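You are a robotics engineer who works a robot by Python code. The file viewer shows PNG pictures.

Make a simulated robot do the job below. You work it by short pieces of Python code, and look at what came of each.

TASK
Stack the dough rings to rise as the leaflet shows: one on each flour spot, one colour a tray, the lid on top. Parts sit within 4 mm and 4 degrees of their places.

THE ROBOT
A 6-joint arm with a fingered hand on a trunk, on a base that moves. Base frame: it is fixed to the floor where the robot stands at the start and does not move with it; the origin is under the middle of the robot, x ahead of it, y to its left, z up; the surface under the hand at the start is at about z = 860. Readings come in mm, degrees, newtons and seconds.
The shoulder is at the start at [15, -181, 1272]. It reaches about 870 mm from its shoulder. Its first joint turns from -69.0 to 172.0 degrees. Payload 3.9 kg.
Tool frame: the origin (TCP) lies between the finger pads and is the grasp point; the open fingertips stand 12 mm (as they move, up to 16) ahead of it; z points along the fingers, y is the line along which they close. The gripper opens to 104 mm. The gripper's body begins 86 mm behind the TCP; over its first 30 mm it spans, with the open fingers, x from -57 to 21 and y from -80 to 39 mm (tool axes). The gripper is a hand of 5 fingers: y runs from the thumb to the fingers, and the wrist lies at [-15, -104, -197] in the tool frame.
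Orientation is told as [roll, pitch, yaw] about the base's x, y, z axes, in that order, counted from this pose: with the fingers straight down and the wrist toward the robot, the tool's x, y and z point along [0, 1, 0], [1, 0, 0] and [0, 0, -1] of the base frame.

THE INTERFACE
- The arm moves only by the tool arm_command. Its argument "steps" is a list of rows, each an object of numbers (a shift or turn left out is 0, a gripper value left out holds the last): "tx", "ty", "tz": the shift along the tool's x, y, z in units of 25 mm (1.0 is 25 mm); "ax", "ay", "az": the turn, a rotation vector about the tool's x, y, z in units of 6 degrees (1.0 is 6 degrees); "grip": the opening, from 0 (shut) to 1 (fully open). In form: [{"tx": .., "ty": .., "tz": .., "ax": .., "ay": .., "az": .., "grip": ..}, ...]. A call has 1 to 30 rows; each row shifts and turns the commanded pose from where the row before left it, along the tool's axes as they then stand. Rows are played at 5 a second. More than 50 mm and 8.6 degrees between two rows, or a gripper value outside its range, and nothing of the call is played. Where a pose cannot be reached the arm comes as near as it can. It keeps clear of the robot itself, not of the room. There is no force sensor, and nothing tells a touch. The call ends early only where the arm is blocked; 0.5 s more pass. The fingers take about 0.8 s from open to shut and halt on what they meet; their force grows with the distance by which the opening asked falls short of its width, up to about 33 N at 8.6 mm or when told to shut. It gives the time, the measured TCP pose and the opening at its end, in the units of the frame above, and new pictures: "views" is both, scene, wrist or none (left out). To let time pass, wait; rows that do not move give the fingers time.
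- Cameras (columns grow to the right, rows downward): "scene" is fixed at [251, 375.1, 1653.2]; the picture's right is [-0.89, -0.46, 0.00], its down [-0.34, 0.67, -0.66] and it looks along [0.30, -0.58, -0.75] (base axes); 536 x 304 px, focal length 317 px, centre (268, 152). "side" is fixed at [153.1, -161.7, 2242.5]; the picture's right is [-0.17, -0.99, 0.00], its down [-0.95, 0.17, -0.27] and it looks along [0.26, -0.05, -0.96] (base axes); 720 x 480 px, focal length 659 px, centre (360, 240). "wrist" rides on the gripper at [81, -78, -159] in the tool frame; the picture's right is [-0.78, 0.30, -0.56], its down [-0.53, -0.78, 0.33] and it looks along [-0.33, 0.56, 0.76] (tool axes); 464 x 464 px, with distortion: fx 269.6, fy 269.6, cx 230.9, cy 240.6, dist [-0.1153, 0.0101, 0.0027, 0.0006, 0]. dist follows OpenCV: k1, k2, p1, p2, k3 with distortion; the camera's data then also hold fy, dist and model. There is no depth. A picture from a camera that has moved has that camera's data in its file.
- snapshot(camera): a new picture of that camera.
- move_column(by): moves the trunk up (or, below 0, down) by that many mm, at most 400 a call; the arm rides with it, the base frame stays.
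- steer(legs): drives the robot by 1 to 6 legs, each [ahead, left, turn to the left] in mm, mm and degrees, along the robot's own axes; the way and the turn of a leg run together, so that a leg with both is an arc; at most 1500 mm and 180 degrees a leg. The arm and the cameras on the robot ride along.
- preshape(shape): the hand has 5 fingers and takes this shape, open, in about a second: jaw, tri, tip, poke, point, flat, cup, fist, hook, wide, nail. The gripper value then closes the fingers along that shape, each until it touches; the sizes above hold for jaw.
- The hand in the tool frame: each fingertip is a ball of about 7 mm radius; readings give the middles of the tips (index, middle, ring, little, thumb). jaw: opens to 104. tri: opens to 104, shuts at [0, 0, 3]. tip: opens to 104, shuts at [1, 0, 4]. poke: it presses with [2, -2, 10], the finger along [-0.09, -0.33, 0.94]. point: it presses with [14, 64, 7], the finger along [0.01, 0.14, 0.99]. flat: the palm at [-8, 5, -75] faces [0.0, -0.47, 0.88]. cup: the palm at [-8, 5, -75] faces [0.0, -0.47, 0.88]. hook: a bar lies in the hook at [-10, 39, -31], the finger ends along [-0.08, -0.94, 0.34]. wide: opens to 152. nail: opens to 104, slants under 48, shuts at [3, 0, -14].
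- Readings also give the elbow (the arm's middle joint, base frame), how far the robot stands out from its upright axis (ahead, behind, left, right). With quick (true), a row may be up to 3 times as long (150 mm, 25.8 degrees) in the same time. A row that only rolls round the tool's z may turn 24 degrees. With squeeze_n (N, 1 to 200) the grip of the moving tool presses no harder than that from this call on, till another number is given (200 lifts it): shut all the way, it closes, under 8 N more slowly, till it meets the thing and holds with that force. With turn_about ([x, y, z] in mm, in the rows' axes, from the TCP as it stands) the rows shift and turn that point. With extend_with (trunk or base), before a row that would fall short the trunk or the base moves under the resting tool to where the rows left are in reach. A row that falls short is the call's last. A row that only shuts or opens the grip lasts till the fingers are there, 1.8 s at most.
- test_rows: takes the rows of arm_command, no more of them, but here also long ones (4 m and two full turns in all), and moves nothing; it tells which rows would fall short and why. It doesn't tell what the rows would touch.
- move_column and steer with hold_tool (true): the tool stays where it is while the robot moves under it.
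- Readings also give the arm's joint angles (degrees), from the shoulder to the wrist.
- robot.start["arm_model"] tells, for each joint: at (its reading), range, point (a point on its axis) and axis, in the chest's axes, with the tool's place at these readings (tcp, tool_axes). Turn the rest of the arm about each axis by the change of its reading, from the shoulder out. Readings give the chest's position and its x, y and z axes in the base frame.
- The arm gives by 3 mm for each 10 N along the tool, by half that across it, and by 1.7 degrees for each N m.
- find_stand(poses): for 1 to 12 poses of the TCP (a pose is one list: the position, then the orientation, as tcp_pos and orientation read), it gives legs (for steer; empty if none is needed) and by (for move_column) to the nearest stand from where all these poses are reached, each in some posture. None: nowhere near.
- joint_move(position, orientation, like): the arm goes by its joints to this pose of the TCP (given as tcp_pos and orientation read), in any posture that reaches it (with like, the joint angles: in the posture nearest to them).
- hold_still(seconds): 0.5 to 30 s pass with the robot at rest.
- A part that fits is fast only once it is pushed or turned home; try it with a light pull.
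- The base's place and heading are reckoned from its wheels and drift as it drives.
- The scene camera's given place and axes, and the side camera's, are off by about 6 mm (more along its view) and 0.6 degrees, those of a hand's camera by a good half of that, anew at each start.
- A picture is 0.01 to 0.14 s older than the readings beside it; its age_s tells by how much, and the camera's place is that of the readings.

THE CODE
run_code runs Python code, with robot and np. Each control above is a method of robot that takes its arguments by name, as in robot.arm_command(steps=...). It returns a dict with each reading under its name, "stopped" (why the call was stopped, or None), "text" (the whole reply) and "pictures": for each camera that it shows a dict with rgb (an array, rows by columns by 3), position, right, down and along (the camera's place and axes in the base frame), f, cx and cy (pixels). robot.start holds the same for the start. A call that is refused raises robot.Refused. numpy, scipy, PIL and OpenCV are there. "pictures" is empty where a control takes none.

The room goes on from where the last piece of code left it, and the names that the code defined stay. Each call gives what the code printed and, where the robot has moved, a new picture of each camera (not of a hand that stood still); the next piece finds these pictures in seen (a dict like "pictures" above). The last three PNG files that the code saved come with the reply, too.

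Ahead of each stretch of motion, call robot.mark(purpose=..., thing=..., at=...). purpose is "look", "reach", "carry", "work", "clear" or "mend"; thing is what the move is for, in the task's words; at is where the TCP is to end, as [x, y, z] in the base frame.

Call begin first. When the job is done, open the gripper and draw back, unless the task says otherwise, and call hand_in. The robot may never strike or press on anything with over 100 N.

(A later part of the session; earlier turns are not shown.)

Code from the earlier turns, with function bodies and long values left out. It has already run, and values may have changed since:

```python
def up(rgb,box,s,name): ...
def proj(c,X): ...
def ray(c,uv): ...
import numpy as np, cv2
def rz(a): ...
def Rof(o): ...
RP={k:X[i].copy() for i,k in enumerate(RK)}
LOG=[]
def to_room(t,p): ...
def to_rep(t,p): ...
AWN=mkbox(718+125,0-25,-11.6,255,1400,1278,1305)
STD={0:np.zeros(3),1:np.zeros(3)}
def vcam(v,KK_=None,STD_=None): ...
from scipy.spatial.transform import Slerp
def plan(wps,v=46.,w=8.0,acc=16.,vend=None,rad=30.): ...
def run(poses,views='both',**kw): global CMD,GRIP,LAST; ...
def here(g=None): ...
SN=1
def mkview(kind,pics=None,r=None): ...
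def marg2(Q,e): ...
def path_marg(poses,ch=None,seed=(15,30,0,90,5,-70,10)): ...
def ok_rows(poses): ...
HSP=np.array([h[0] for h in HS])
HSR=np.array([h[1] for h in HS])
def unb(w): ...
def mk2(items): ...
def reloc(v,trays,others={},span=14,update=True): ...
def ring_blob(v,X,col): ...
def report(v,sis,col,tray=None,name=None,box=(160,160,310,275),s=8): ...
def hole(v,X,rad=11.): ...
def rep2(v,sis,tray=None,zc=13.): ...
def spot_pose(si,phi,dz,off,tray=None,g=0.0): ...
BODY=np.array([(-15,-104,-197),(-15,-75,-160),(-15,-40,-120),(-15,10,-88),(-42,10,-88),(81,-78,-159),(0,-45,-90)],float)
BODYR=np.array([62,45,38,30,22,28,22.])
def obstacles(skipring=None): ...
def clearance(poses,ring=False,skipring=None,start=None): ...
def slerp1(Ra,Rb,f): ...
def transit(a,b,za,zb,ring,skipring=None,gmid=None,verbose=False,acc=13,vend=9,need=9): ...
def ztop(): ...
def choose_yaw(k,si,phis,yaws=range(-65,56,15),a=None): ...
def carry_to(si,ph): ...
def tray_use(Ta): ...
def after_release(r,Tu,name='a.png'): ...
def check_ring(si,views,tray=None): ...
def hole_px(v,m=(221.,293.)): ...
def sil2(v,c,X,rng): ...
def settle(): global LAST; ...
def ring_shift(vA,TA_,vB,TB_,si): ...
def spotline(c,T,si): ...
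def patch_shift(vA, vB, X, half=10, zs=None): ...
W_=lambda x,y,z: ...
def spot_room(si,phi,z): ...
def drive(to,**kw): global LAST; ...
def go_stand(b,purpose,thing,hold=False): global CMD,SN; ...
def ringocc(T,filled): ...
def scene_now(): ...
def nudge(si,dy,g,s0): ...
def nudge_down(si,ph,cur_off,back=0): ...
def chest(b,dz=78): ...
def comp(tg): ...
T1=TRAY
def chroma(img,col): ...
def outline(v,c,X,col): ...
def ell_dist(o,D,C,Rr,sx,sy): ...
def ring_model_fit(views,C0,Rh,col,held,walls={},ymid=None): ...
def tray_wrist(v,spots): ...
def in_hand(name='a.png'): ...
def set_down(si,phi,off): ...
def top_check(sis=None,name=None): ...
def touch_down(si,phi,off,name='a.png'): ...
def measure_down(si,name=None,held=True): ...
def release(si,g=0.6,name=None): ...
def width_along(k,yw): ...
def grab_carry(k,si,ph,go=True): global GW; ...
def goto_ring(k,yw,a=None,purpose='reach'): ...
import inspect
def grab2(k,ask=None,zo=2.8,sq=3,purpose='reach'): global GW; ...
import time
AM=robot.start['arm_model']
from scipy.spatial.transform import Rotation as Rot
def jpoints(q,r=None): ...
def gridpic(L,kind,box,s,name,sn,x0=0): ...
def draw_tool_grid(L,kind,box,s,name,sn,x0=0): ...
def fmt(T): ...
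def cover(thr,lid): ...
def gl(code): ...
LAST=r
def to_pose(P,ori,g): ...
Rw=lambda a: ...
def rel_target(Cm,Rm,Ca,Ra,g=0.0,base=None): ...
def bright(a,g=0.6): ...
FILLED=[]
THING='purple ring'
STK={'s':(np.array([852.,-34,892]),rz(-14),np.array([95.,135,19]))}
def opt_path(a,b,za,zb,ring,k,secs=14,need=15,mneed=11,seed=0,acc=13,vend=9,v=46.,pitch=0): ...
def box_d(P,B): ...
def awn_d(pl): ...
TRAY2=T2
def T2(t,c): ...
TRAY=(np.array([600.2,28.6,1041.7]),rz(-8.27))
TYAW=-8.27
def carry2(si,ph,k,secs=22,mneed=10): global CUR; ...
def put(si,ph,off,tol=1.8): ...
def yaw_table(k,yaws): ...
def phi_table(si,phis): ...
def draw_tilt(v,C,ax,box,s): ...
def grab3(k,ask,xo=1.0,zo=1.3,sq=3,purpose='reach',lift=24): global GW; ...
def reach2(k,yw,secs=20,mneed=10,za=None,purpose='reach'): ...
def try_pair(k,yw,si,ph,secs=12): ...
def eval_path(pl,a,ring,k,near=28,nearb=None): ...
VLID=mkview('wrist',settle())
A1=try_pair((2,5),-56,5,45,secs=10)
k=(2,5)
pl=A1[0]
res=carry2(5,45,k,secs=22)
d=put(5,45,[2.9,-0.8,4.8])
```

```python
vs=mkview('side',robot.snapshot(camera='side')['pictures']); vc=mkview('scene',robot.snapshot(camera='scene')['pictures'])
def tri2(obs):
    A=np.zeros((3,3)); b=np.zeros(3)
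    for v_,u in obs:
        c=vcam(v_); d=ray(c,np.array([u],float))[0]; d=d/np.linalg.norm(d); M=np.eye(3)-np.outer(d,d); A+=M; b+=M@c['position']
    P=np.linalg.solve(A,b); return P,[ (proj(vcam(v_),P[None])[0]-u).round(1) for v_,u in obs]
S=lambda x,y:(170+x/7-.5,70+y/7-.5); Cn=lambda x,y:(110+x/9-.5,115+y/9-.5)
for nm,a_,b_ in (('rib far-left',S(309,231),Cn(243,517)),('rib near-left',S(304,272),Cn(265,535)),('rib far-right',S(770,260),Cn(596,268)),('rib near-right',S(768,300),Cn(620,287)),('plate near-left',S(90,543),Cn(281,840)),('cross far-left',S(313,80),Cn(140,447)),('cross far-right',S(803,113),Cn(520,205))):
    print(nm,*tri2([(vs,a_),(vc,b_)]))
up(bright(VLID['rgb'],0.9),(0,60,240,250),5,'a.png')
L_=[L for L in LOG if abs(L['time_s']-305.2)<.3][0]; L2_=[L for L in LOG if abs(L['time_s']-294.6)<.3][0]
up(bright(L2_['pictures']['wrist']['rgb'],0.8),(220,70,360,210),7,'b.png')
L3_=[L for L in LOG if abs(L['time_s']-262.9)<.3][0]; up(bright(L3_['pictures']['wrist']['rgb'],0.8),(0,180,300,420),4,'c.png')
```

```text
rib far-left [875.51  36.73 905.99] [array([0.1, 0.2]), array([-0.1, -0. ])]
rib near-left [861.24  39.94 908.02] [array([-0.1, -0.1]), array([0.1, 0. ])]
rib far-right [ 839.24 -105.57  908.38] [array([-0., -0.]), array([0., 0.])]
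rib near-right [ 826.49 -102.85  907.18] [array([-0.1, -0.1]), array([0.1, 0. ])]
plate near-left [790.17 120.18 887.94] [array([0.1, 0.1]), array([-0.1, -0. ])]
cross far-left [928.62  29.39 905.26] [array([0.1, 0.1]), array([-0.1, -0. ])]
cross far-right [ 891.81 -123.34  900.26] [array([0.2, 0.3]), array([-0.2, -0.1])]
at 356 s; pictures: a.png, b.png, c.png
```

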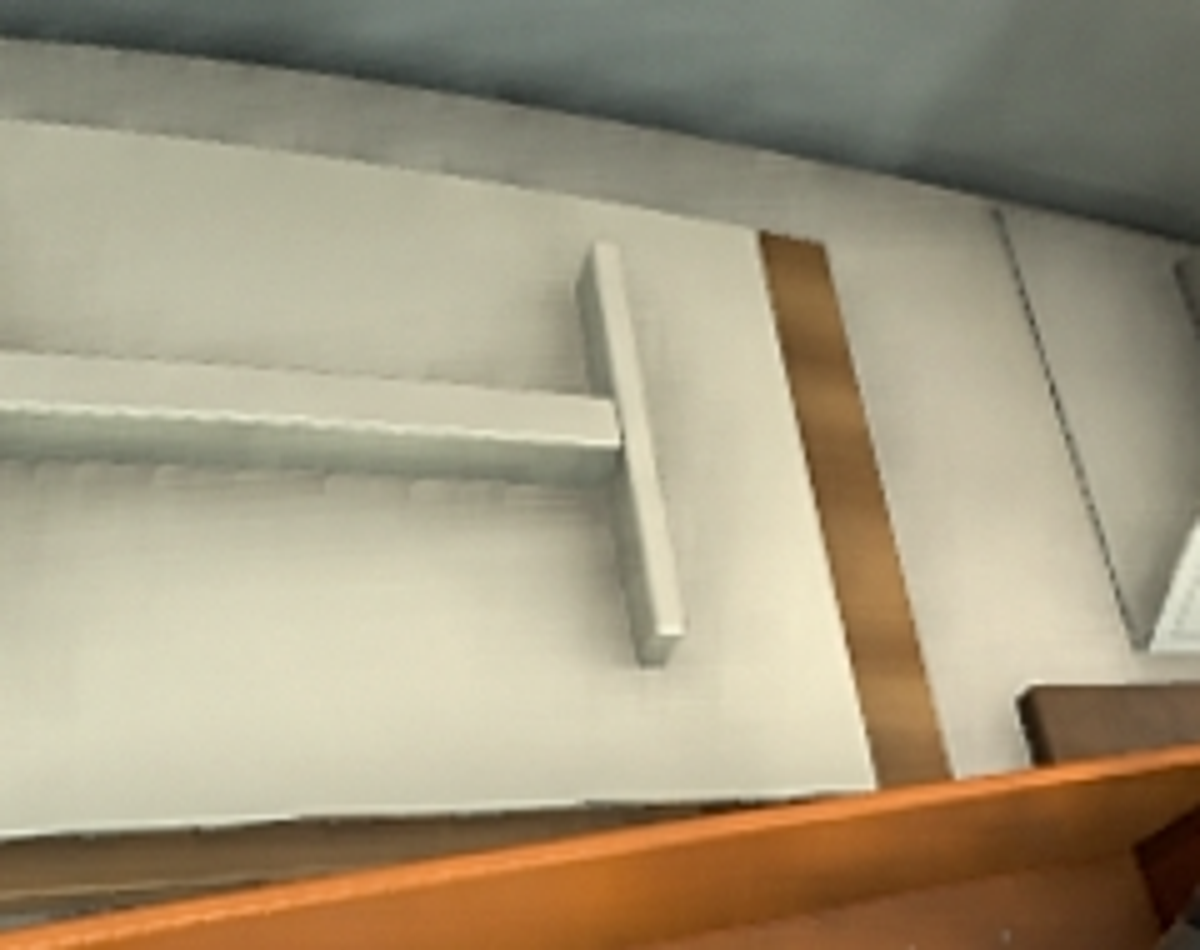

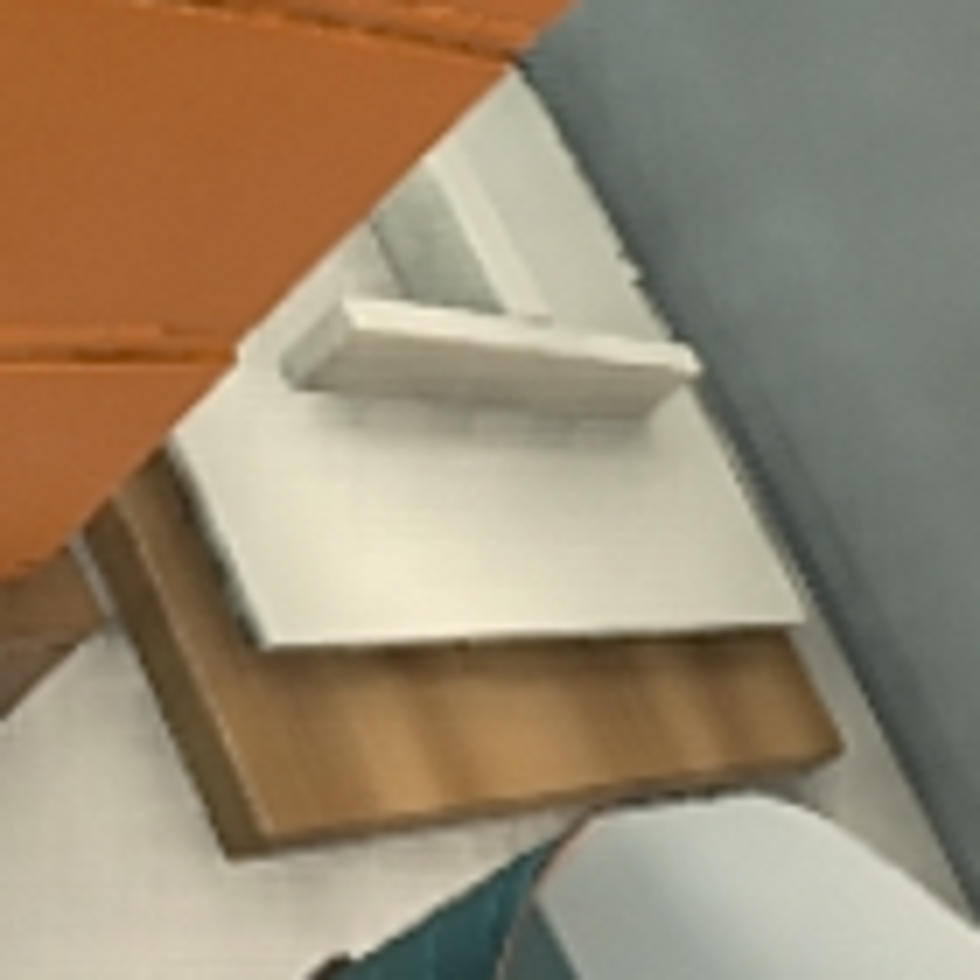

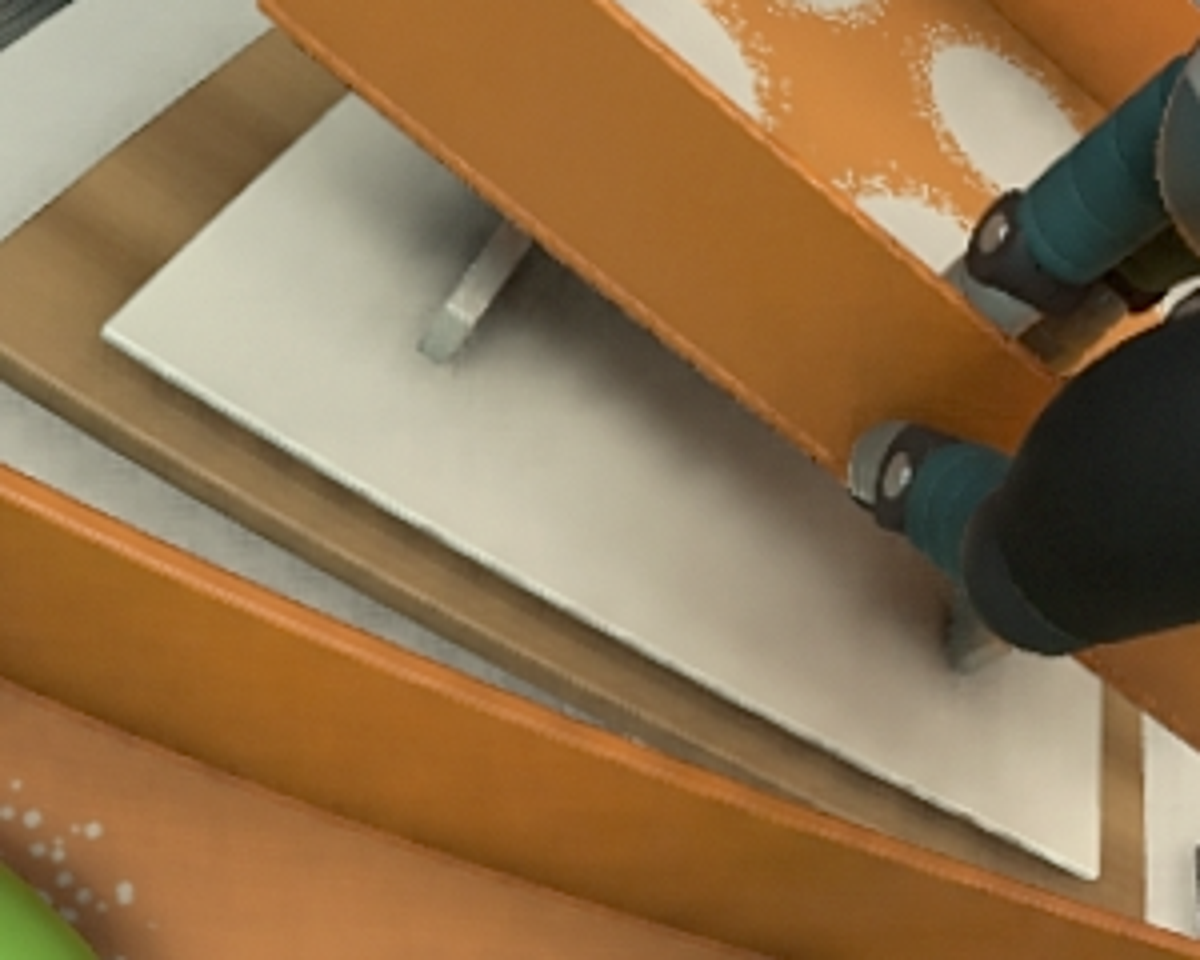

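```python
from scipy.optimize import least_squares
vL2=mkview('wrist',L2_['pictures'],L2_); vL3=mkview('wrist',L3_['pictures'],L3_); vL3['stand']=5; print(vL2['stand'],VLID['stand'],SN)
W1=lambda x,y:(0+x/5-.5,60+y/5-.5); W2=lambda x,y:(220+x/7-.5,70+y/7-.5); W3=lambda x,y:(x/4-.5,180+y/4-.5)
def lid_pts(q):
    W_,L_l,a,yi,yo,e,h=q
    return dict(pnl=(-W_/2,L_l/2,0),pnr=(-W_/2,-L_l/2,0),pfr=(W_/2,-L_l/2,0),pfl=(W_/2,L_l/2,0),rfl=(a,yi,h),rnl=(-a,yi,h),rfr=(a,-yi,h),rnr=(-a,-yi,h),
      cfi=(e,-yi,h),cfo=(e,-yo,h),cni=(-e,-yi,h),cno=(-e,-yo,h),bni=(-e,-yi,0),bno=(-e,-yo,0),bfo=(e,-yo,0),lno=(-e,yo,h),lni=(-e,yi,h))
OBS=[(vs,'rfl',S(309,231)),(vs,'rnl',S(304,272)),(vs,'rfr',S(770,260)),(vs,'rnr',S(768,300)),(vs,'pnl',S(90,543)),(vs,'pnr',S(941,594)),
 (vc,'rfl',Cn(243,517)),(vc,'rnl',Cn(265,535)),(vc,'rfr',Cn(596,268)),(vc,'rnr',Cn(620,287)),(vc,'pnl',Cn(281,840)),(vc,'pfr',Cn(592,108)),
 (VLID,'pfr',W1(757,231)),(VLID,'rfr',W1(613,400)),(VLID,'rnr',W1(621,443)),(VLID,'cfi',W1(594,243)),(VLID,'cfo',W1(615,244)),(VLID,'cni',W1(660,634)),(VLID,'cno',W1(684,632)),(VLID,'bni',W1(640,666)),(VLID,'bno',W1(665,664)),
 (vL2,'pnr',W2(263,645)),(vL2,'pfr',W2(806,622)),(vL2,'cno',W2(357,333)),(vL2,'cni',W2(343,298)),(vL2,'bno',W2(298,388)),(vL2,'cfo',W2(700,372)),(vL2,'bfo',W2(645,415)),
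 (vL3,'pnl',W3(102,330)),(vL3,'pnr',W3(1098,876)),(vL3,'lno',W3(446,305)),(vL3,'lni',W3(470,323))]
CAMS=[vcam(o_[0]) for o_ in OBS]
def lres(x):
    P=lid_pts(x[4:]); return np.concatenate([proj(c,(x[:3]+rz(x[3])@P[n_])[None])[0]-u for c,(v_,n_,u) in zip(CAMS,OBS)])
sol=least_squares(lres,[851,-33,887,-14,190,270,7,73,81,60,20],loss='soft_l1'); print(sol.x.round(1),np.abs(sol.fun).mean().round(2)); print(sol.fun.reshape(-1,2).round(1).tolist())
LIDX=sol.x
```

```text
6 6 6
[852.4 -33.7 883.8 -13.8 192.2 267.4   6.8  74.8  81.4  59.8  18.6] 0.58
[[0.1, 0.4], [0.1, 0.1], [1.2, 0.3], [0.9, 0.2], [1.0, 0.4], [-0.1, 0.5], [-0.2, 0.7], [-0.1, 1.0], [0.4, 0.6], [0.4, 0.5], [0.4, 0.3], [-0.4, 0.4], [-0.9, -1.3], [0.5, 0.7], [0.4, 1.1], [-0.9, -0.2], [-0.1, 0.3], [-0.8, 0.1], [-0.2, 0.7], [-0.8, 0.9], [-0.6, 1.4], [2.3, -0.3], [1.8, -0.2], [0.8, -0.7], [0.6, 0.0], [-0.2, 0.7], [0.8, 0.4], [-0.4, 1.3], [-0.4, -0.6], [0.4, -0.6], [0.4, -0.2], [0.9, -0.5]]
at 356 s; pictures: none, as the robot has not moved
```

```python
t0=time.time()
itY={(0,4):[[RP[(0,4)][0],RP[(0,4)][1],z,0,0,y] for z in (889,945) for y in (-50,-40,-30,-20)],
     'lid':[[852.4,-33.7,z,0,0,-13.8] for z in (898,960)],'lidpl':[[600,28,z,0,0,-8.3] for z in (1058,1080)],
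     's01':[spot_room(1,ph,z) for z in (1015,1079) for ph in (-55,52,62)]}
stY=mk2(itY); TY={}
for b in [(bx,by,h) for bx in (50,70,90,110) for by in range(60,221,40) for h in (12,16,20,24,28) if 0.98*bx-0.2*by<=105]:
    TY[b]={dz:{k_:x.max() for k_,x in stY(b,dz).items()} for dz in (78,40,0)}
def sc(T_): return max((min(T_[dz][(0,4)],T_[dz]['s01'],T_[dz]['lid'],T_[78]['lidpl']),dz) for dz in T_)
for b,T_ in sorted(TY.items(),key=lambda x:-sc(x[1])[0])[:10]: print(b,np.round(sc(T_)),fmt(T_[sc(T_)[1]]),'| up:',fmt(T_[78]))
print()
for b,T_ in sorted(TY.items(),key=lambda x:-min(x[1][78]['lid'],x[1][78]['lidpl']))[:6]: print(b,fmt(T_[78]))
print(time.time()-t0)
```

```text
(90, 140, 16) [ 3. 40.] 04:8 lid:3 lidpl:3 s01:11 | up: lidpl:3 s01:15
(110, 180, 12) [2. 0.] 04:2 lid:13 s01:6 | up: lidpl:4 s01:16
(110, 140, 20) [ 1. 78.] lid:11 lidpl:6 s01:23 | up: lid:11 lidpl:6 s01:23
(110, 140, 16) [ 1. 78.] 04:9 lid:6 s01:15 | up: 04:9 lid:6 s01:15
(110, 180, 16) [-1.  0.] lid:16 s01:15 | up: lid:6 lidpl:6 s01:23
(90, 140, 12) [-2.  0.] 04:11 lid:3 s01:2 | up: s01:12
(90, 140, 20) [-3. 78.] 04:2 lidpl:7 s01:22 | up: 04:2 lidpl:7 s01:22
(90, 100, 24) [-4. 78.] lid:7 lidpl:5 s01:22 | up: lid:7 lidpl:5 s01:22
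(90, 180, 20) [-4.  0.] lid:14 s01:23 | up: lidpl:6 s01:29
(70, 140, 24) [-5.  0.] lid:11 s01:21 | up: lidpl:6 s01:29

(110, 220, 20) lid:10 lidpl:9 s01:10
(90, 180, 28) lid:12 lidpl:7
(90, 180, 24) lid:8 lidpl:6 s01:14
(110, 180, 16) lid:6 lidpl:6 s01:23
(110, 140, 20) lid:11 lidpl:6 s01:23
(90, 100, 24) lid:7 lidpl:5 s01:22
10.876630067825317
at 356 s; pictures: none, as the robot has not moved
```

```python
t0=time.time(); TY1={}
for b in [(bx,by,h) for bx in (0,25,50,75) for by in (30,60,90,120) for h in (6,9,12,15)]:
    TY1[b]=stY(b,78)
L_=sorted(TY1.items(),key=lambda x:-min(x[1][(0,4)].max(),x[1]['s01'].max()))
for b,T_ in L_[:10]: print(b,T_[(0,4)].round(),T_['s01'].round())
print(time.time()-t0)
```

```text
(25, 30, 15) [16. 17. 17. 15.] [-2. 12. 15.]
(50, 60, 15) [16. 17. 17. 12.] [-3. 14. 13.]
(50, 60, 12) [14. 15. 15. 11.] [-5. 11. 13.]
(50, 30, 15) [21. 22. 22. 20.] [-5. 10. 13.]
(75, 90, 15) [16. 16. 13.  7.] [-3. 12. 11.]
(75, 60, 15) [21. 18. 15. 14.] [-6. 12. 10.]
(75, 90, 12) [14. 15. 12.  5.] [-6. 12. 10.]
(25, 30, 12) [14. 15. 15. 13.] [-5.  9. 12.]
(75, 30, 15) [22. 17. 13. 11.] [-8.  7. 11.]
(50, 60, 9) [12. 13. 12.  6.] [-7.  7. 10.]
2.7049360275268555
at 356 s; pictures: none, as the robot has not moved
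```

```python
p,R,g=here(); tg=(np.array([p[0],p[1],1080.]),R,0.67)
robot.mark(purpose='clear',thing=THING,at=[float(x) for x in tg[0]])
pl=plan([here(),(p+[0,0,24],R,0.6),(p+[0,0,45],R,0.6),tg]); print(len(pl),ok_rows(pl)); run(pl,views=None)
r=go_stand((55,70,14),'reach',THING)
time.sleep(1.0); pics=settle(); v=mkview('wrist',pics); reloc(v,[T1,TRAY2,TRAY],STK,14); print(STD[SN], to_room(STD[SN],np.r_[LAST['robot x, y, heading'][:2],0]), LAST['robot x, y, heading'])
yaw_table((0,4),(-55,-45,-35,-25,-15)); phi_table(1,(50,56,62,70))
```

```text
4 True
t 356.7 room [ 547.82  -50.5  1081.  ] [-0.3   0.1  36.58] err [-0.79  1.01  1.  ] [-0.51 -0.07 -0.1 ] w 71.9 q [ 32.  21.   0. 102.  35. -97. -14.] chest z 1349.1
{'stopped': None, 'time_s': 358.7, 'tcp_pos': [649.5, -88.3, 1079.5], 'orientation': [0.1, -0.1, 37.6], 'gripper_width': 71.9, 'joint angles': [31.5, 21.2, 0.0, 102.0, 35.9, -96.8, -13.6], 'robot x, y, heading': [50.9, 74.0, 13.1], 'chest position': [26.0, 63.4, 1349.5]}
drift [3.29 5.59 0.64 0.  ] res 0.3 213
[3.29 5.59 0.64] [52.27 73.41  0.  ] [50.9, 74.0, 13.1]
(0, 4) -55:m14,c59,w55 -45:m15,c55,w55 -35:m15,c51,w54 -25:m11,c49,w55 -15:m2,c48,w55
s01 50:m14,c6 56:m13,c7 62:m12,c7 70:m10,c9
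at 359 s; pictures: scene, wrist, side
```

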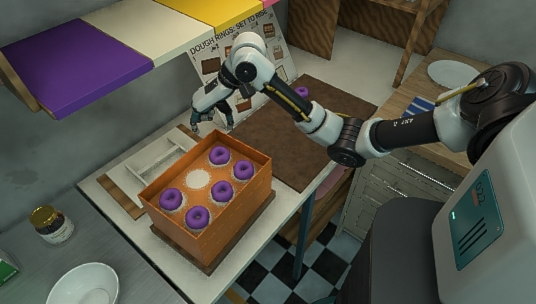

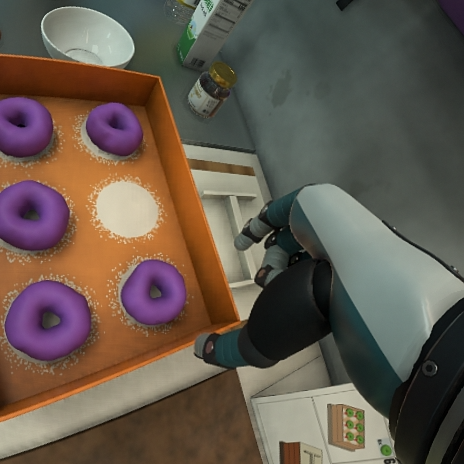

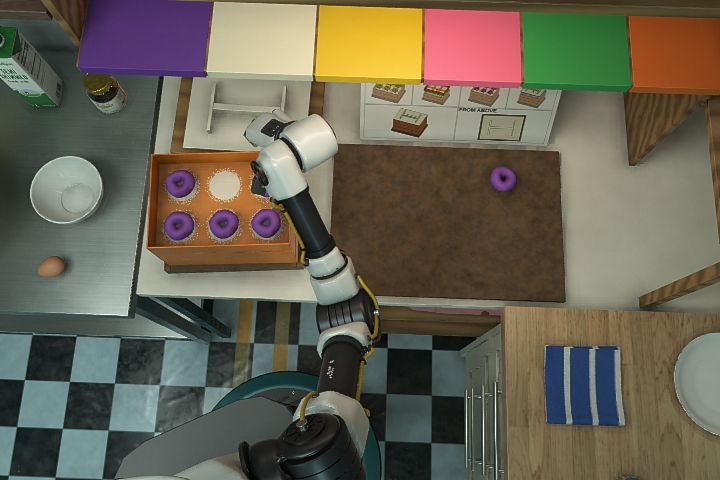

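```python
A1=try_pair((0,4),-35,1,58,secs=20)
for pl in A1:
    print(awn_d(pl)); Q,m=path_marg(pl); print(m.round())
    print([P[0].round().astype(int).tolist() for P in pl[::2]])
    print('elbow',[jpoints(q)[3].round().astype(int).tolist() for q in Q[::4]])
```

```text
opt: margin 14 far-clear 20.7 min-clear 20.7 dq 9 rows 17 evals 373
opt: margin 13 far-clear 19.4 min-clear 18.6 dq 9 rows 21 evals 380
41.38448693058797
[18. 20. 24. 30. 37. 32. 27. 23. 20. 20. 22. 23. 23. 20. 17. 15. 14.]
[[649, -92, 1086], [642, -142, 1075], [631, -224, 1051], [621, -306, 1026], [611, -388, 999], [600, -470, 971], [588, -547, 945], [585, -568, 907], [585, -568, 889]]
elbow [[315, -180, 1106], [245, -309, 1135], [191, -388, 1210], [212, -367, 1186], [253, -330, 1162]]
53.01558281092001
[19. 22. 24. 24. 22. 21. 22. 22. 24. 28. 32. 32. 25. 20. 17. 14. 13. 15. 17. 17. 17.]
[[586, -567, 921], [589, -533, 946], [598, -456, 968], [607, -380, 989], [613, -307, 1021], [619, -234, 1055], [625, -159, 1080], [632, -80, 1082], [640, -1, 1084], [641, 16, 1048], [641, 16, 1029]]
elbow [[232, -350, 1173], [186, -387, 1205], [199, -371, 1184], [272, -259, 1112], [323, -91, 1100], [304, -79, 1086]]
at 359 s; pictures: none, as the robot has not moved
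```

```python
k=(0,4); pl=A1[0]; assert ok_rows(pl)
robot.mark(purpose='reach',thing=THING,at=[float(x) for x in pl[-1][0]]); run(pl,views='wrist'); o=grab3(k,44.0,xo=0.8)
top_check(name='b.png')
```

```text
t 363.1 room [ 594.86 -562.93  887.4 ] [  0.     0.   -34.96] err [ 0.83 -0.76 -1.35] [0.   0.   0.04] w 71.9 q [ 15.  52.   0.  47.  37. -42.  23.] chest z 1349.5
ring vs map [1.4 1. ] in tool [3.2 0.1 0.4] n 36 w 71.9 tcp z 887.5
t 364.1 room [ 595.73 -559.92  887.4 ] [  0.     0.   -34.96] err [ 0.32  0.29 -1.85] [0.   0.   0.04] w 46.1 q [ 15.  52.   0.  47.  37. -42.  23.] chest z 1349.5
t 365.5 room [ 594.71 -558.43  914.6 ] [  0.     0.   -34.96] err [-0.68  1.79  1.35] [0.   0.   0.04] w 41.6 q [ 10.  55.   0.  55.  38. -45.  28.] chest z 1349.5
lifted: in hand [ 2.6 -2.2  3.4] tilt -3 sx 1.05 [40] w 41.6 [0.0, 25.1, 4.7] [0.1, -31.3, 3.1]
s10 outline [ 0.6 -0.3 -0.9] [72, 68] hole [0.8 4.5]
s00 outline [ 0.8  0.5 -1.1] [72, 72] hole [2.6 5. ]
s11 outline [ 1.1 -2.2 -0.8] [72, 72] hole [1.7 0.7]
s02 outline [-2.2 -0.3 -1. ] [72, 72] hole [-1.1  1.1]
s12 outline [ 0.5  0.6 -1.9] [72, 67] hole [2.5 4. ]
at 366 s; pictures: scene, wrist, side, a.png, b.png
```

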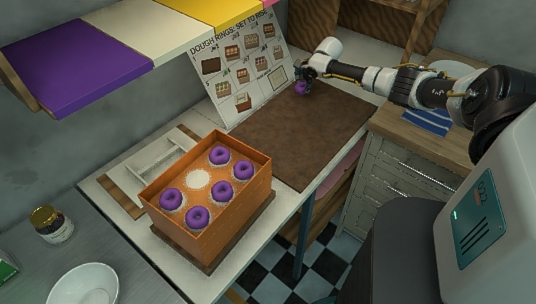

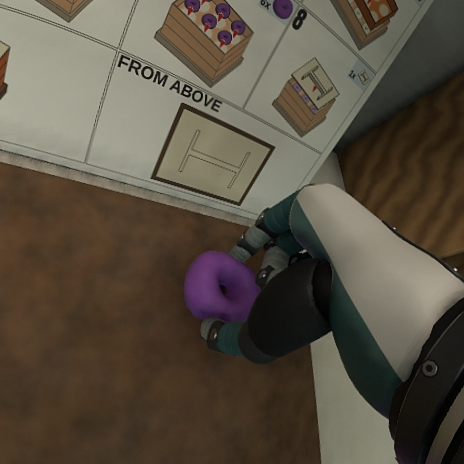

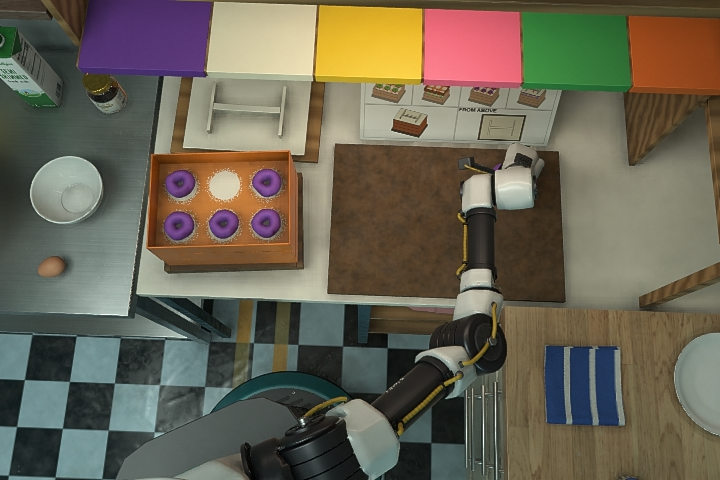

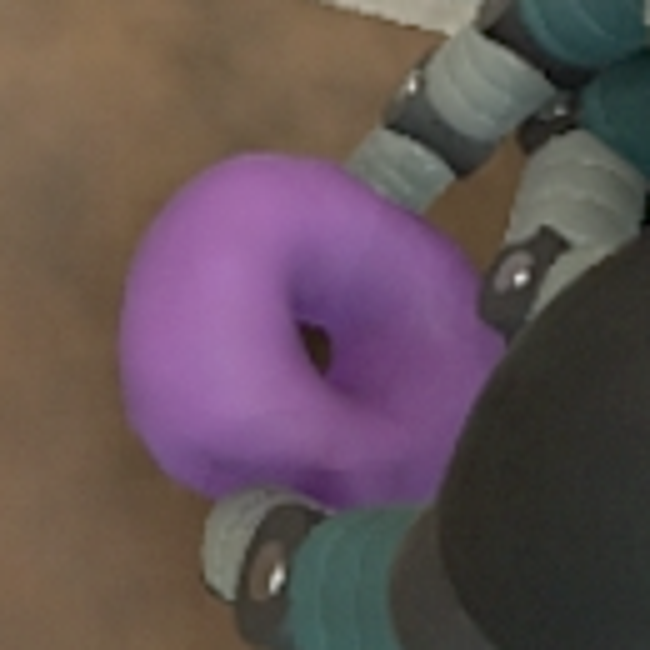

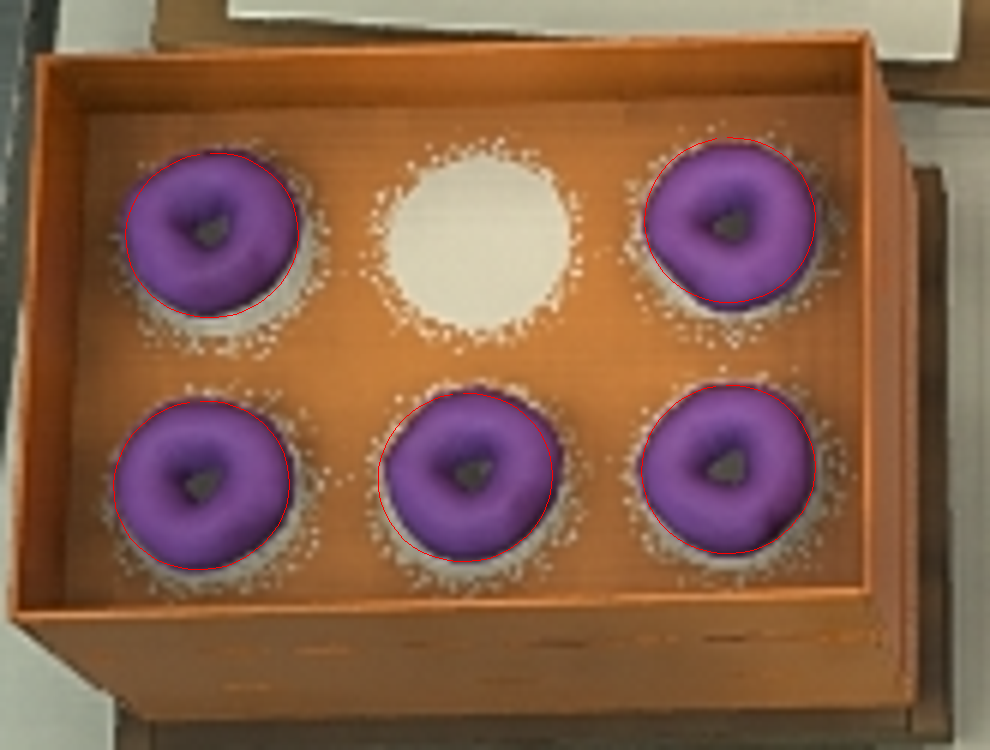

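```python
res=carry2(1,58,k,secs=22); print(res)
```

```text
opt: margin 13 far-clear 19.0 min-clear 18.6 dq 9 rows 21 evals 520
awning 53
t 371.5 room [ 644.88   22.87 1031.1 ] [ 0.3  -0.2  49.34] err [1.65 0.78 1.9 ] [ 0.35  0.09 -0.38] w 41.6 q [ 32.   4.   0.  96.  25. -95. -27.] chest z 1349.9
tray seen off [ 0.6 -2.1 -0.8] in hand [ 3.4 -3.2  1.7] tilt -5 sx 1.04 sy 0.92 [41, 44] tips-1: -4.1 w 41.6
(array([ 3.43, -3.23,  1.69]), np.float64(-4.994391999205559))
at 372 s; pictures: scene, wrist, side, a.png
```

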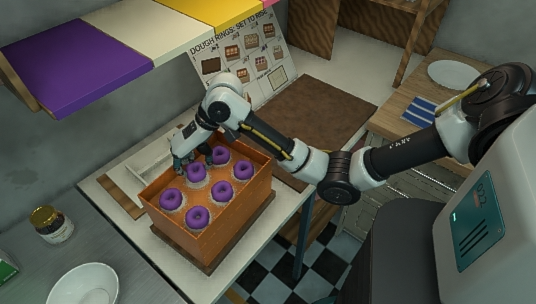

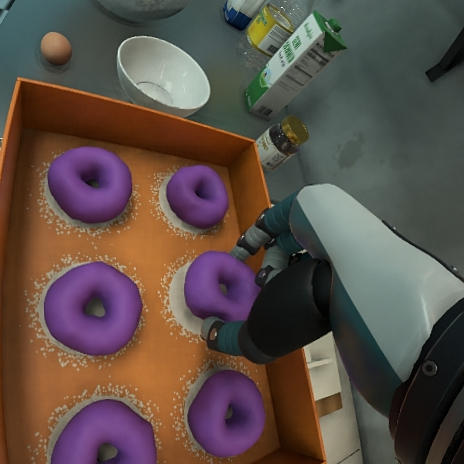

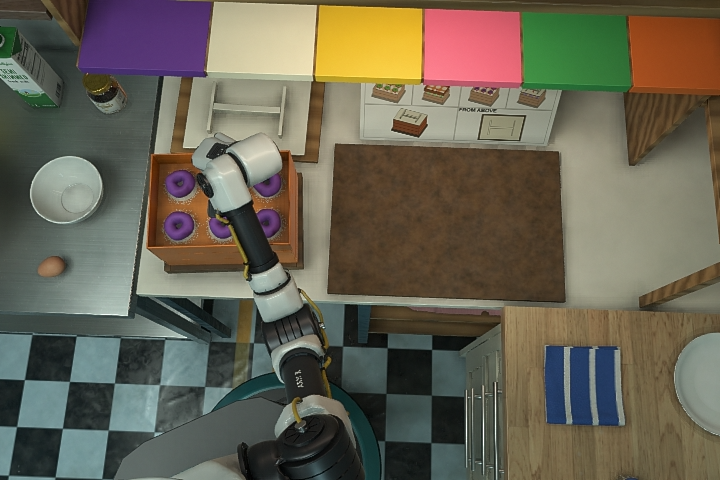

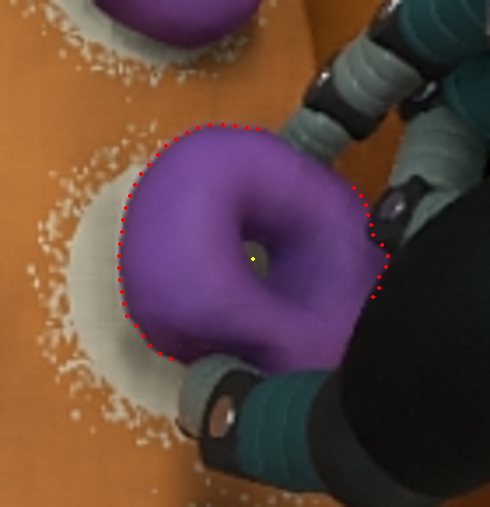

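```python
d=put(1,58,[2.8,-2.7,2.6]); print(d,FILLED)
```

```text
t 372.7 room [ 647.4   20.7 1010.9] [-0.1   0.   49.84] err [0.83 1.36 1.77] [ 0.17  0.   -0.21] w 41.6 q [ 31.   4.   0.  93.  25. -92. -29.] chest z 1349.9
s01 off [ 0.1 -1.  -1.1] in tool [ 2.8 -1.3  3.1] tilt -4 sx 1.03 sy 0.95 [43, 43] dT [ 1.2 -0.6 -0.4] w 41.6
t 373.6 room [ 647.4   20.5 1011.1] [-0.1   0.   49.84] err [0.83 1.16 1.97] [ 0.17  0.   -0.21] w 64.3 q [ 31.   4.   0.  93.  25. -92. -29.] chest z 1349.9
s01 off [-0.  -0.9 -0.6] in tool [ 3.  -1.1  2.8] tilt -0 sx 1.03 sy 0.99 [53, 61] dT [ 1.3 -0.6 -0.4] w 64.3
[-0.01 -0.92 -0.58] [3, 0, 4, 2, 5, 1]
at 374 s; pictures: scene, wrist, side, a.png
```

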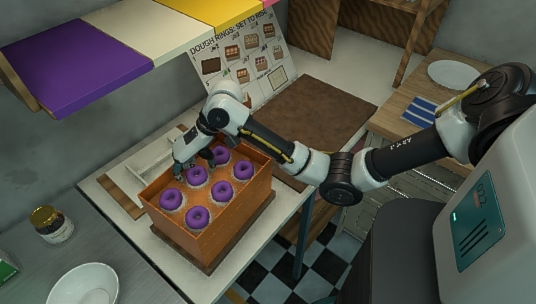

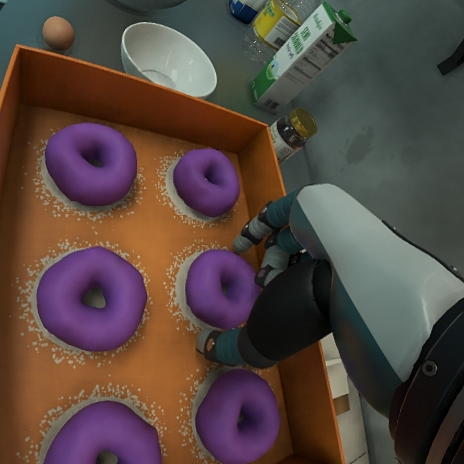

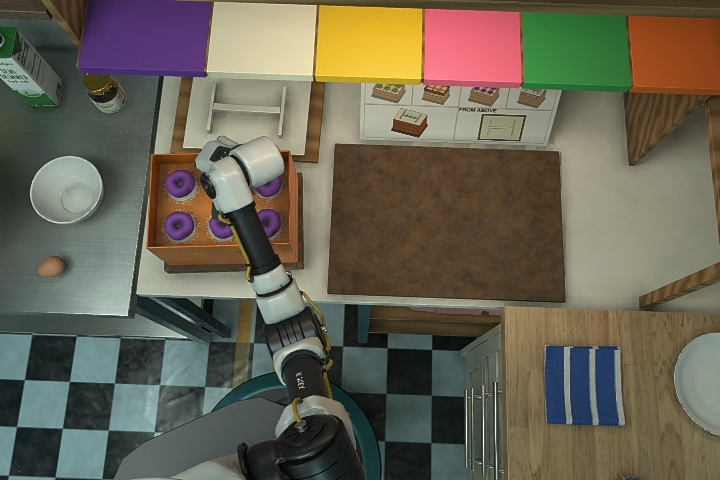

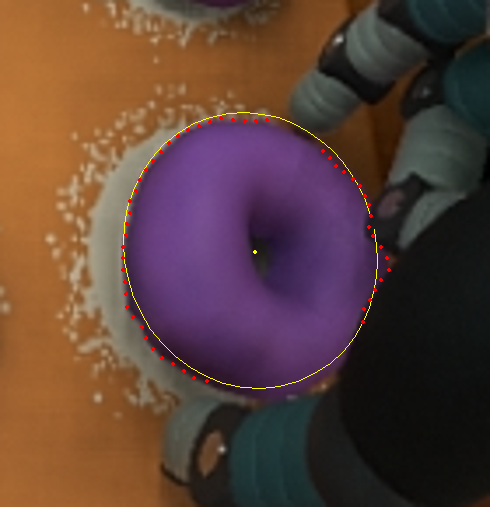

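```python
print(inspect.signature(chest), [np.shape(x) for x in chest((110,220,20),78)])
LC=np.array([852.4,-33.7,885.]); LYAW=-13.8
def RP_(yaw,a): return rz(yaw)@Rof([0,-a,0])
SN_=rz(TYAW)
def sp(n,lat,z): return np.r_[(TRAY[0]+SN_@[n,lat,0])[:2],z]
print(SN_.T@(LC-TRAY[0]))
LWP=[(np.r_[LC[:2],925],RP_(LYAW,0),0.),(sp(247,-16,972),RP_(-11.5,2.5),0.),(sp(219,-4,1028),RP_(-8.3,12),0.),(sp(205,0,1080),RP_(-8.3,20),0.),(sp(194,0,1114),RP_(-8.3,21),0.),(sp(125,0,1106),RP_(-8.3,14),0.),(sp(40,0,1088),RP_(-8.3,4),0.),(sp(0,0,1078),RP_(-8.3,0),0.)]
lpl=plan(LWP,v=26,w=4,acc=7,vend=6,rad=18); print(len(lpl))
STACKB=(np.r_[TRAY[0][:2],952.],TRAY[1],np.array([95,135,90.]))
LIDP=np.array([[y,x,z] for x in (-95,0,95) for y in np.linspace(-135,135,7) for z in (13.5,22)])
def dense(pl,n=3):
    out=[]
    for A,B in zip(pl[:-1],pl[1:]):
        sl=Slerp([0,1],Rot.from_matrix([A[1],B[1]]))
        for f in np.arange(n)/n: out.append((A[0]*(1-f)+B[0]*f,sl(f).as_matrix(),A[2]))
    return out+[pl[-1]]
from scipy.spatial.transform import Slerp
def lid_check(pl,lid=True,verbose=True):
    rows=[]
    for P in dense(pl):
        Lp=P[0]+LIDP@P[1].T; B=P[0]+BODY@P[1].T; H=P[0]+HSP@P[1].T
        rows.append([box_d(Lp,STACKB).min() if lid else 99,(box_d(B,AWN)-BODYR).min(),(box_d(B,STACKB)-BODYR).min(),(box_d(H,STACKB)-HSR).min()])
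    rows=np.array(rows); 
    if verbose: print('lid-stack',rows[::3,0].round(),'\nbody-awning',rows[::3,1].round(),'\nbody-stack',rows[::3,2].round(),'\nfingers-stack',rows[::3,3].round())
    return rows.min(0)
print(lid_check([(np.r_[LC[:2],898.5],RP_(LYAW,0),0.)]+lpl))
full=[(np.r_[LC[:2],898.5],RP_(LYAW,0),0.)]+lpl+[(sp(0,0,1058),RP_(-8.3,0),0.)]
res=[]
for b in [(bx,by,h) for bx in (80,95,110,125) for by in (140,170,200,230,260) for h in (14,17,20,23,26,29) if 0.98*bx-0.2*by<=100]:
    Q,m=path_marg(full[::2]+[full[-1]],ch=chest(b,78)); res.append((m.min(),b,m[0],m[-2],m[1:-2].min()))
for r_ in sorted(res,reverse=True)[:8]: print(np.round(r_[0],1),r_[1],np.round(r_[2:],1))
```

```text
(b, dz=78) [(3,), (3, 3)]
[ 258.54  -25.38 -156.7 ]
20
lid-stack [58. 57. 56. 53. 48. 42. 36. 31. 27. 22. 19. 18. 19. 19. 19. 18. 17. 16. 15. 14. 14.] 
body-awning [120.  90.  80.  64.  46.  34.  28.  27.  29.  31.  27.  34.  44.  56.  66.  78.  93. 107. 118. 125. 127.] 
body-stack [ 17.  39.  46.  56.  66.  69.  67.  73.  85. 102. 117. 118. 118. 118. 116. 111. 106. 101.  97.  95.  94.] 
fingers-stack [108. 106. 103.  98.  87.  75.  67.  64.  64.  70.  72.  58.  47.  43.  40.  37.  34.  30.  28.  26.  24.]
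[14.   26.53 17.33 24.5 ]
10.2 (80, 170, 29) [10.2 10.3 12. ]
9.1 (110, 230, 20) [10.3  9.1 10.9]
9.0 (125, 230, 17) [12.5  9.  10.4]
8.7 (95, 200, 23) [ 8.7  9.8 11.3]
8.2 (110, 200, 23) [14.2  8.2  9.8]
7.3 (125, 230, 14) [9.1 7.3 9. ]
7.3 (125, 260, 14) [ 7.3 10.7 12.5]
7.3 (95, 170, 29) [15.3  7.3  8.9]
at 374 s; pictures: none, as the robot has not moved
```

```python
p,R,g=here(); tg=(np.array([p[0]-35,p[1]-20,1088.]),rz(-22)@R,0.8)
pl=plan([here(),(p+[0,0,30],R,0.6),(p+[0,0,66],R,0.6),tg],rad=15); print(len(pl),[P[0].round().tolist() for P in pl]); print(eval_path(pl,here(),False,None)); assert ok_rows(pl)
robot.mark(purpose='clear',thing=THING,at=[float(x) for x in tg[0]]); run(pl,views=None)
robot.mark(purpose='reach',thing='lid',at=[852.4,-33.7,898.5])
r=robot.preshape(shape='tri'); LAST=r; LOG.append(r); GRIP=1.0; print(r['fingertips'])
r=go_stand((100,205,22.5),'reach','lid')
time.sleep(1.0); pics=settle(); v=mkview('wrist',pics); reloc(v,[T1,TRAY2,TRAY],STK,14); print(STD[SN], to_room(STD[SN],np.r_[LAST['robot x, y, heading'][:2],0]), LAST['robot x, y, heading'])
top_check(name='a.png')
```

```text
7 [[645.0, 13.0, 1020.0], [645.0, 13.0, 1046.0], [641.0, 11.0, 1076.0], [629.0, 5.0, 1081.0], [619.0, -2.0, 1085.0], [612.0, -5.0, 1087.0], [610.0, -7.0, 1088.0]]
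(np.float64(11.340260709787458), np.float64(33.35216135749705), np.float64(3.1475790901437044), np.float64(6.0465002072570435))
t 375.5 room [ 613.11    1.61 1089.6 ] [-0.2   0.   27.94] err [1.33 2.66 1.6 ] [ 0.07 -0.11 -0.11] w 85.1 q [  30.   -0.    0.  110.    8. -104.  -10.] chest z 1349.9
[[9.7, 58.3, 3.2], [-9.0, 52.1, 4.4], [-24.0, -6.6, -56.1], [-36.2, -8.0, -62.1], [0.0, -58.7, 1.9]]
{'stopped': None, 'time_s': 378.4, 'tcp_pos': [662.0, 208.5, 1089.3], 'orientation': [-0.1, 0.0, 36.2], 'gripper_width': 103.0, 'joint angles': [30.3, -0.2, 0.0, 110.3, 8.3, -104.2, -9.6], 'robot x, y, heading': [97.5, 203.8, 22.1], 'chest position': [75.5, 188.1, 1350.9]}
drift [ 7.   12.08  0.93  0.  ] res 0.27 94
[ 7.   12.08  0.93] [ 99.65 207.71   0.  ] [97.5, 203.8, 22.1]
s10 outline [ 0.5 -0.9  0. ] [50, 0] hole [1.3 4. ]
s00 outline [ 0.8 -0.2  0. ] [72, 0] hole [3.8 4.6]
s11 outline [ 1.1 -2.8  0. ] [72, 0] hole [3.3 0.5]
s02 outline [-2.4 -0.4 -0.8] [72, 46] hole [-0.7  1.1]
s12 outline [ 0.5  0.5 -1.7] [72, 64] hole [3.1 3.8]
s01 outline [ 0.4 -1.5 -0. ] [72, 0] hole [3.6 1.3]
at 378 s; pictures: scene, wrist, side, a.png
```

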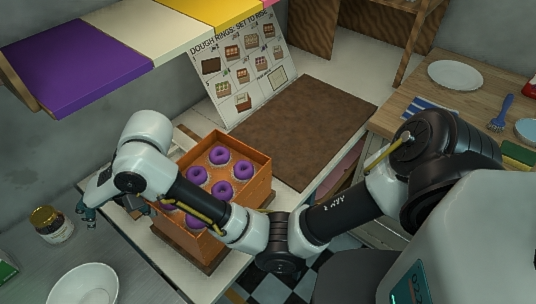

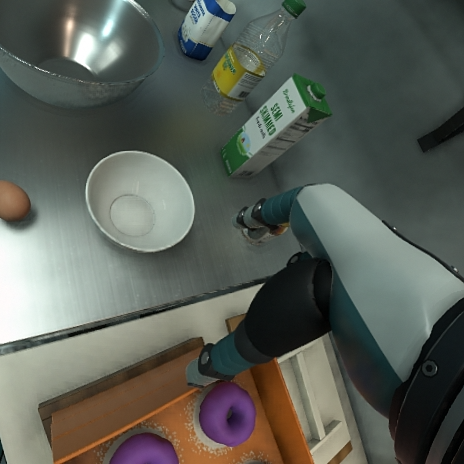

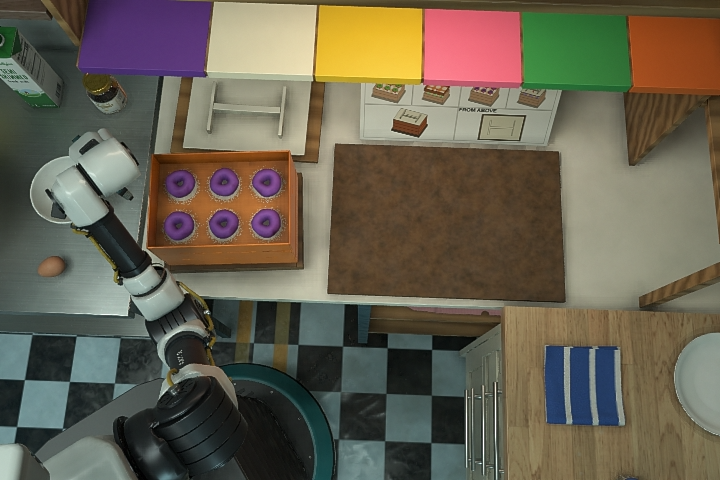

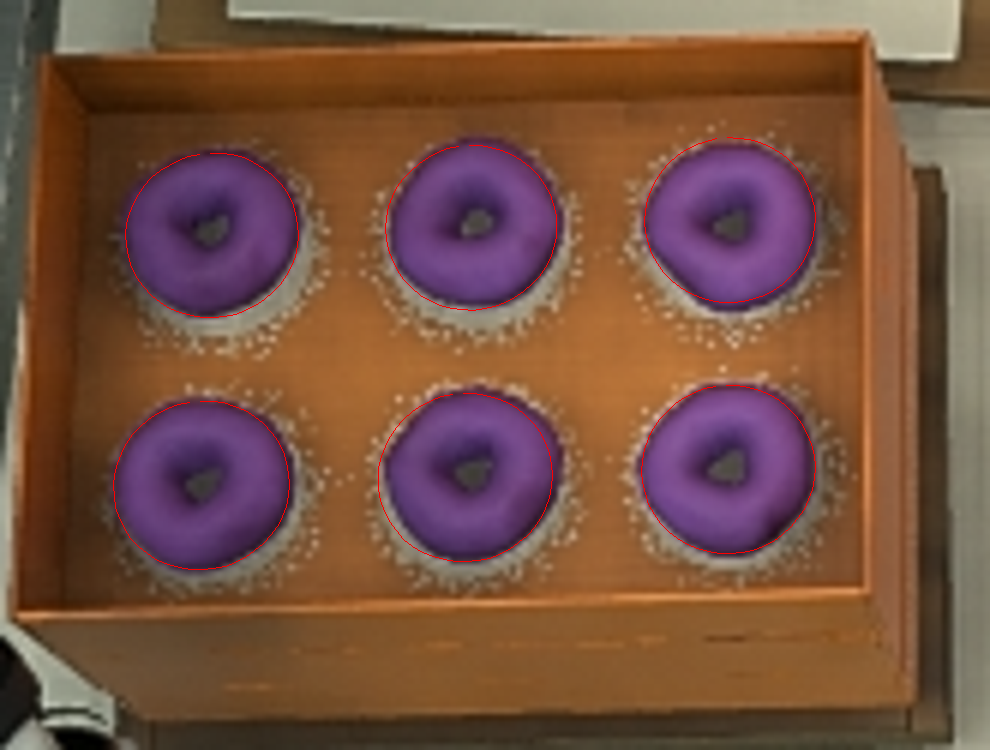

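```python
def rep(P): 
    t=STD[SN]; return (to_rep(t,P[0]),rz(-t[2])@P[1],P[2])
def room(P):
    t=STD[SN]; return (to_room(t,P[0]),rz(t[2])@P[1],P[2])
def arm_check(pl):
    Q,m=path_marg(pl); out=[]
    for q in Q:
        J=np.array([to_room(STD[SN],x) for x in jpoints(q)]); ax=J[4]-J[3]
        d=np.array(AM['axis'][4]); 
        # forearm runs from joint 5's point to the block beside the wrist
        Jr=jpoints(q); w=J[5]; u=(w-J[4]); L=np.sqrt(max(u@u-61.7**2,1))
        q2=np.array(q,float); q2[4]+=180; w2=to_room(STD[SN],jpoints(q2)[5]); blk=(w+w2)/2
        F=np.array([J[4]+(blk-J[4])*f for f in np.linspace(0,1.15,12)]); E=np.array([J[3]+(J[4]-J[3])*f for f in (0,.5,1)])
        out.append([(box_d(F,STACKB)-32).min(),(box_d(E,STACKB)-55).min(),(box_d(F,AWN)-42).min()])
    out=np.array(out); print('margin',m.round(),'\nforearm-stack',out[:,0].round(),'\nelbow-stack',out[:,1].round(),'\nforearm-awning',out[:,2].round()); return m.min(),out.min(0)
hv=(np.r_[LC[:2],928.],RP_(LYAW,0),0.34)
AP=[room(here()),(sp(140,105,1080),RP_(14,8),0.7),(sp(205,20,1030),RP_(-8,9),0.45),(sp(250,-17,968),RP_(-13,2),0.36),hv]
apl_room=plan(AP,v=38,acc=12,vend=7,rad=22); apl=[unb(rep(P)) for P in apl_room]; print(len(apl))
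print(lid_check(apl_room,lid=False)); print(arm_check(apl+[rep((np.r_[LC[:2],898.],RP_(LYAW,0),0.3))])); print(ok_rows(apl))
print(arm_check([rep(P) for P in full]))
```

```text
15
lid-stack [99. 99. 99. 99. 99. 99. 99. 99. 99. 99. 99. 99. 99. 99. 99.] 
body-awning [90. 82. 70. 56. 43. 33. 26. 23. 24. 33. 48. 65. 79. 88. 91.] 
body-stack [115. 109. 103. 101. 100.  89.  76.  68.  64.  68.  66.  57.  47.  42.  40.] 
fingers-stack [ 46.  38.  31.  27.  23.  22.  30.  42.  58.  72.  89.  99. 104. 107. 108.]
[99.   22.62 39.59 20.55]
margin [12. 15. 19. 24. 29. 31. 33. 34. 34. 30. 25. 21. 18. 16. 15. 11.] 
forearm-stack [89. 83. 74. 67. 61. 55. 48. 41. 35. 34. 37. 38. 38. 38. 36. 11.] 
elbow-stack [66. 60. 51. 44. 38. 32. 25. 18. 12. 11. 14. 15. 15. 15. 15. 10.] 
forearm-awning [135. 127. 114.  97.  80.  64.  53.  49.  52.  63.  81.  99. 114. 124. 127. 153.]
(np.float64(10.997576938607384), array([10.82,  9.68, 49.24]))
True
margin [11. 16. 18. 21. 26. 30. 34. 37. 38. 39. 40. 37. 32. 28. 24. 20. 16. 14. 11. 10. 10. 11.] 
forearm-stack [ 11.  37.  37.  38.  37.  33.  34.  38.  43.  50.  58.  64.  70.  77.  84.  92. 100. 107. 112. 116. 117. 117.] 
elbow-stack [10. 14. 14. 15. 14. 10. 11. 15. 20. 27. 35. 41. 47. 54. 61. 69. 77. 84. 89. 93. 94. 96.] 
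forearm-awning [153. 125. 114.  97.  78.  65.  59.  57.  58.  58.  62.  80.  99. 119. 137. 156. 174. 190. 201. 208. 210. 210.]
(np.float64(9.768486732696658), array([11.24,  9.73, 56.73]))
at 378 s; pictures: scene, wrist, side
```

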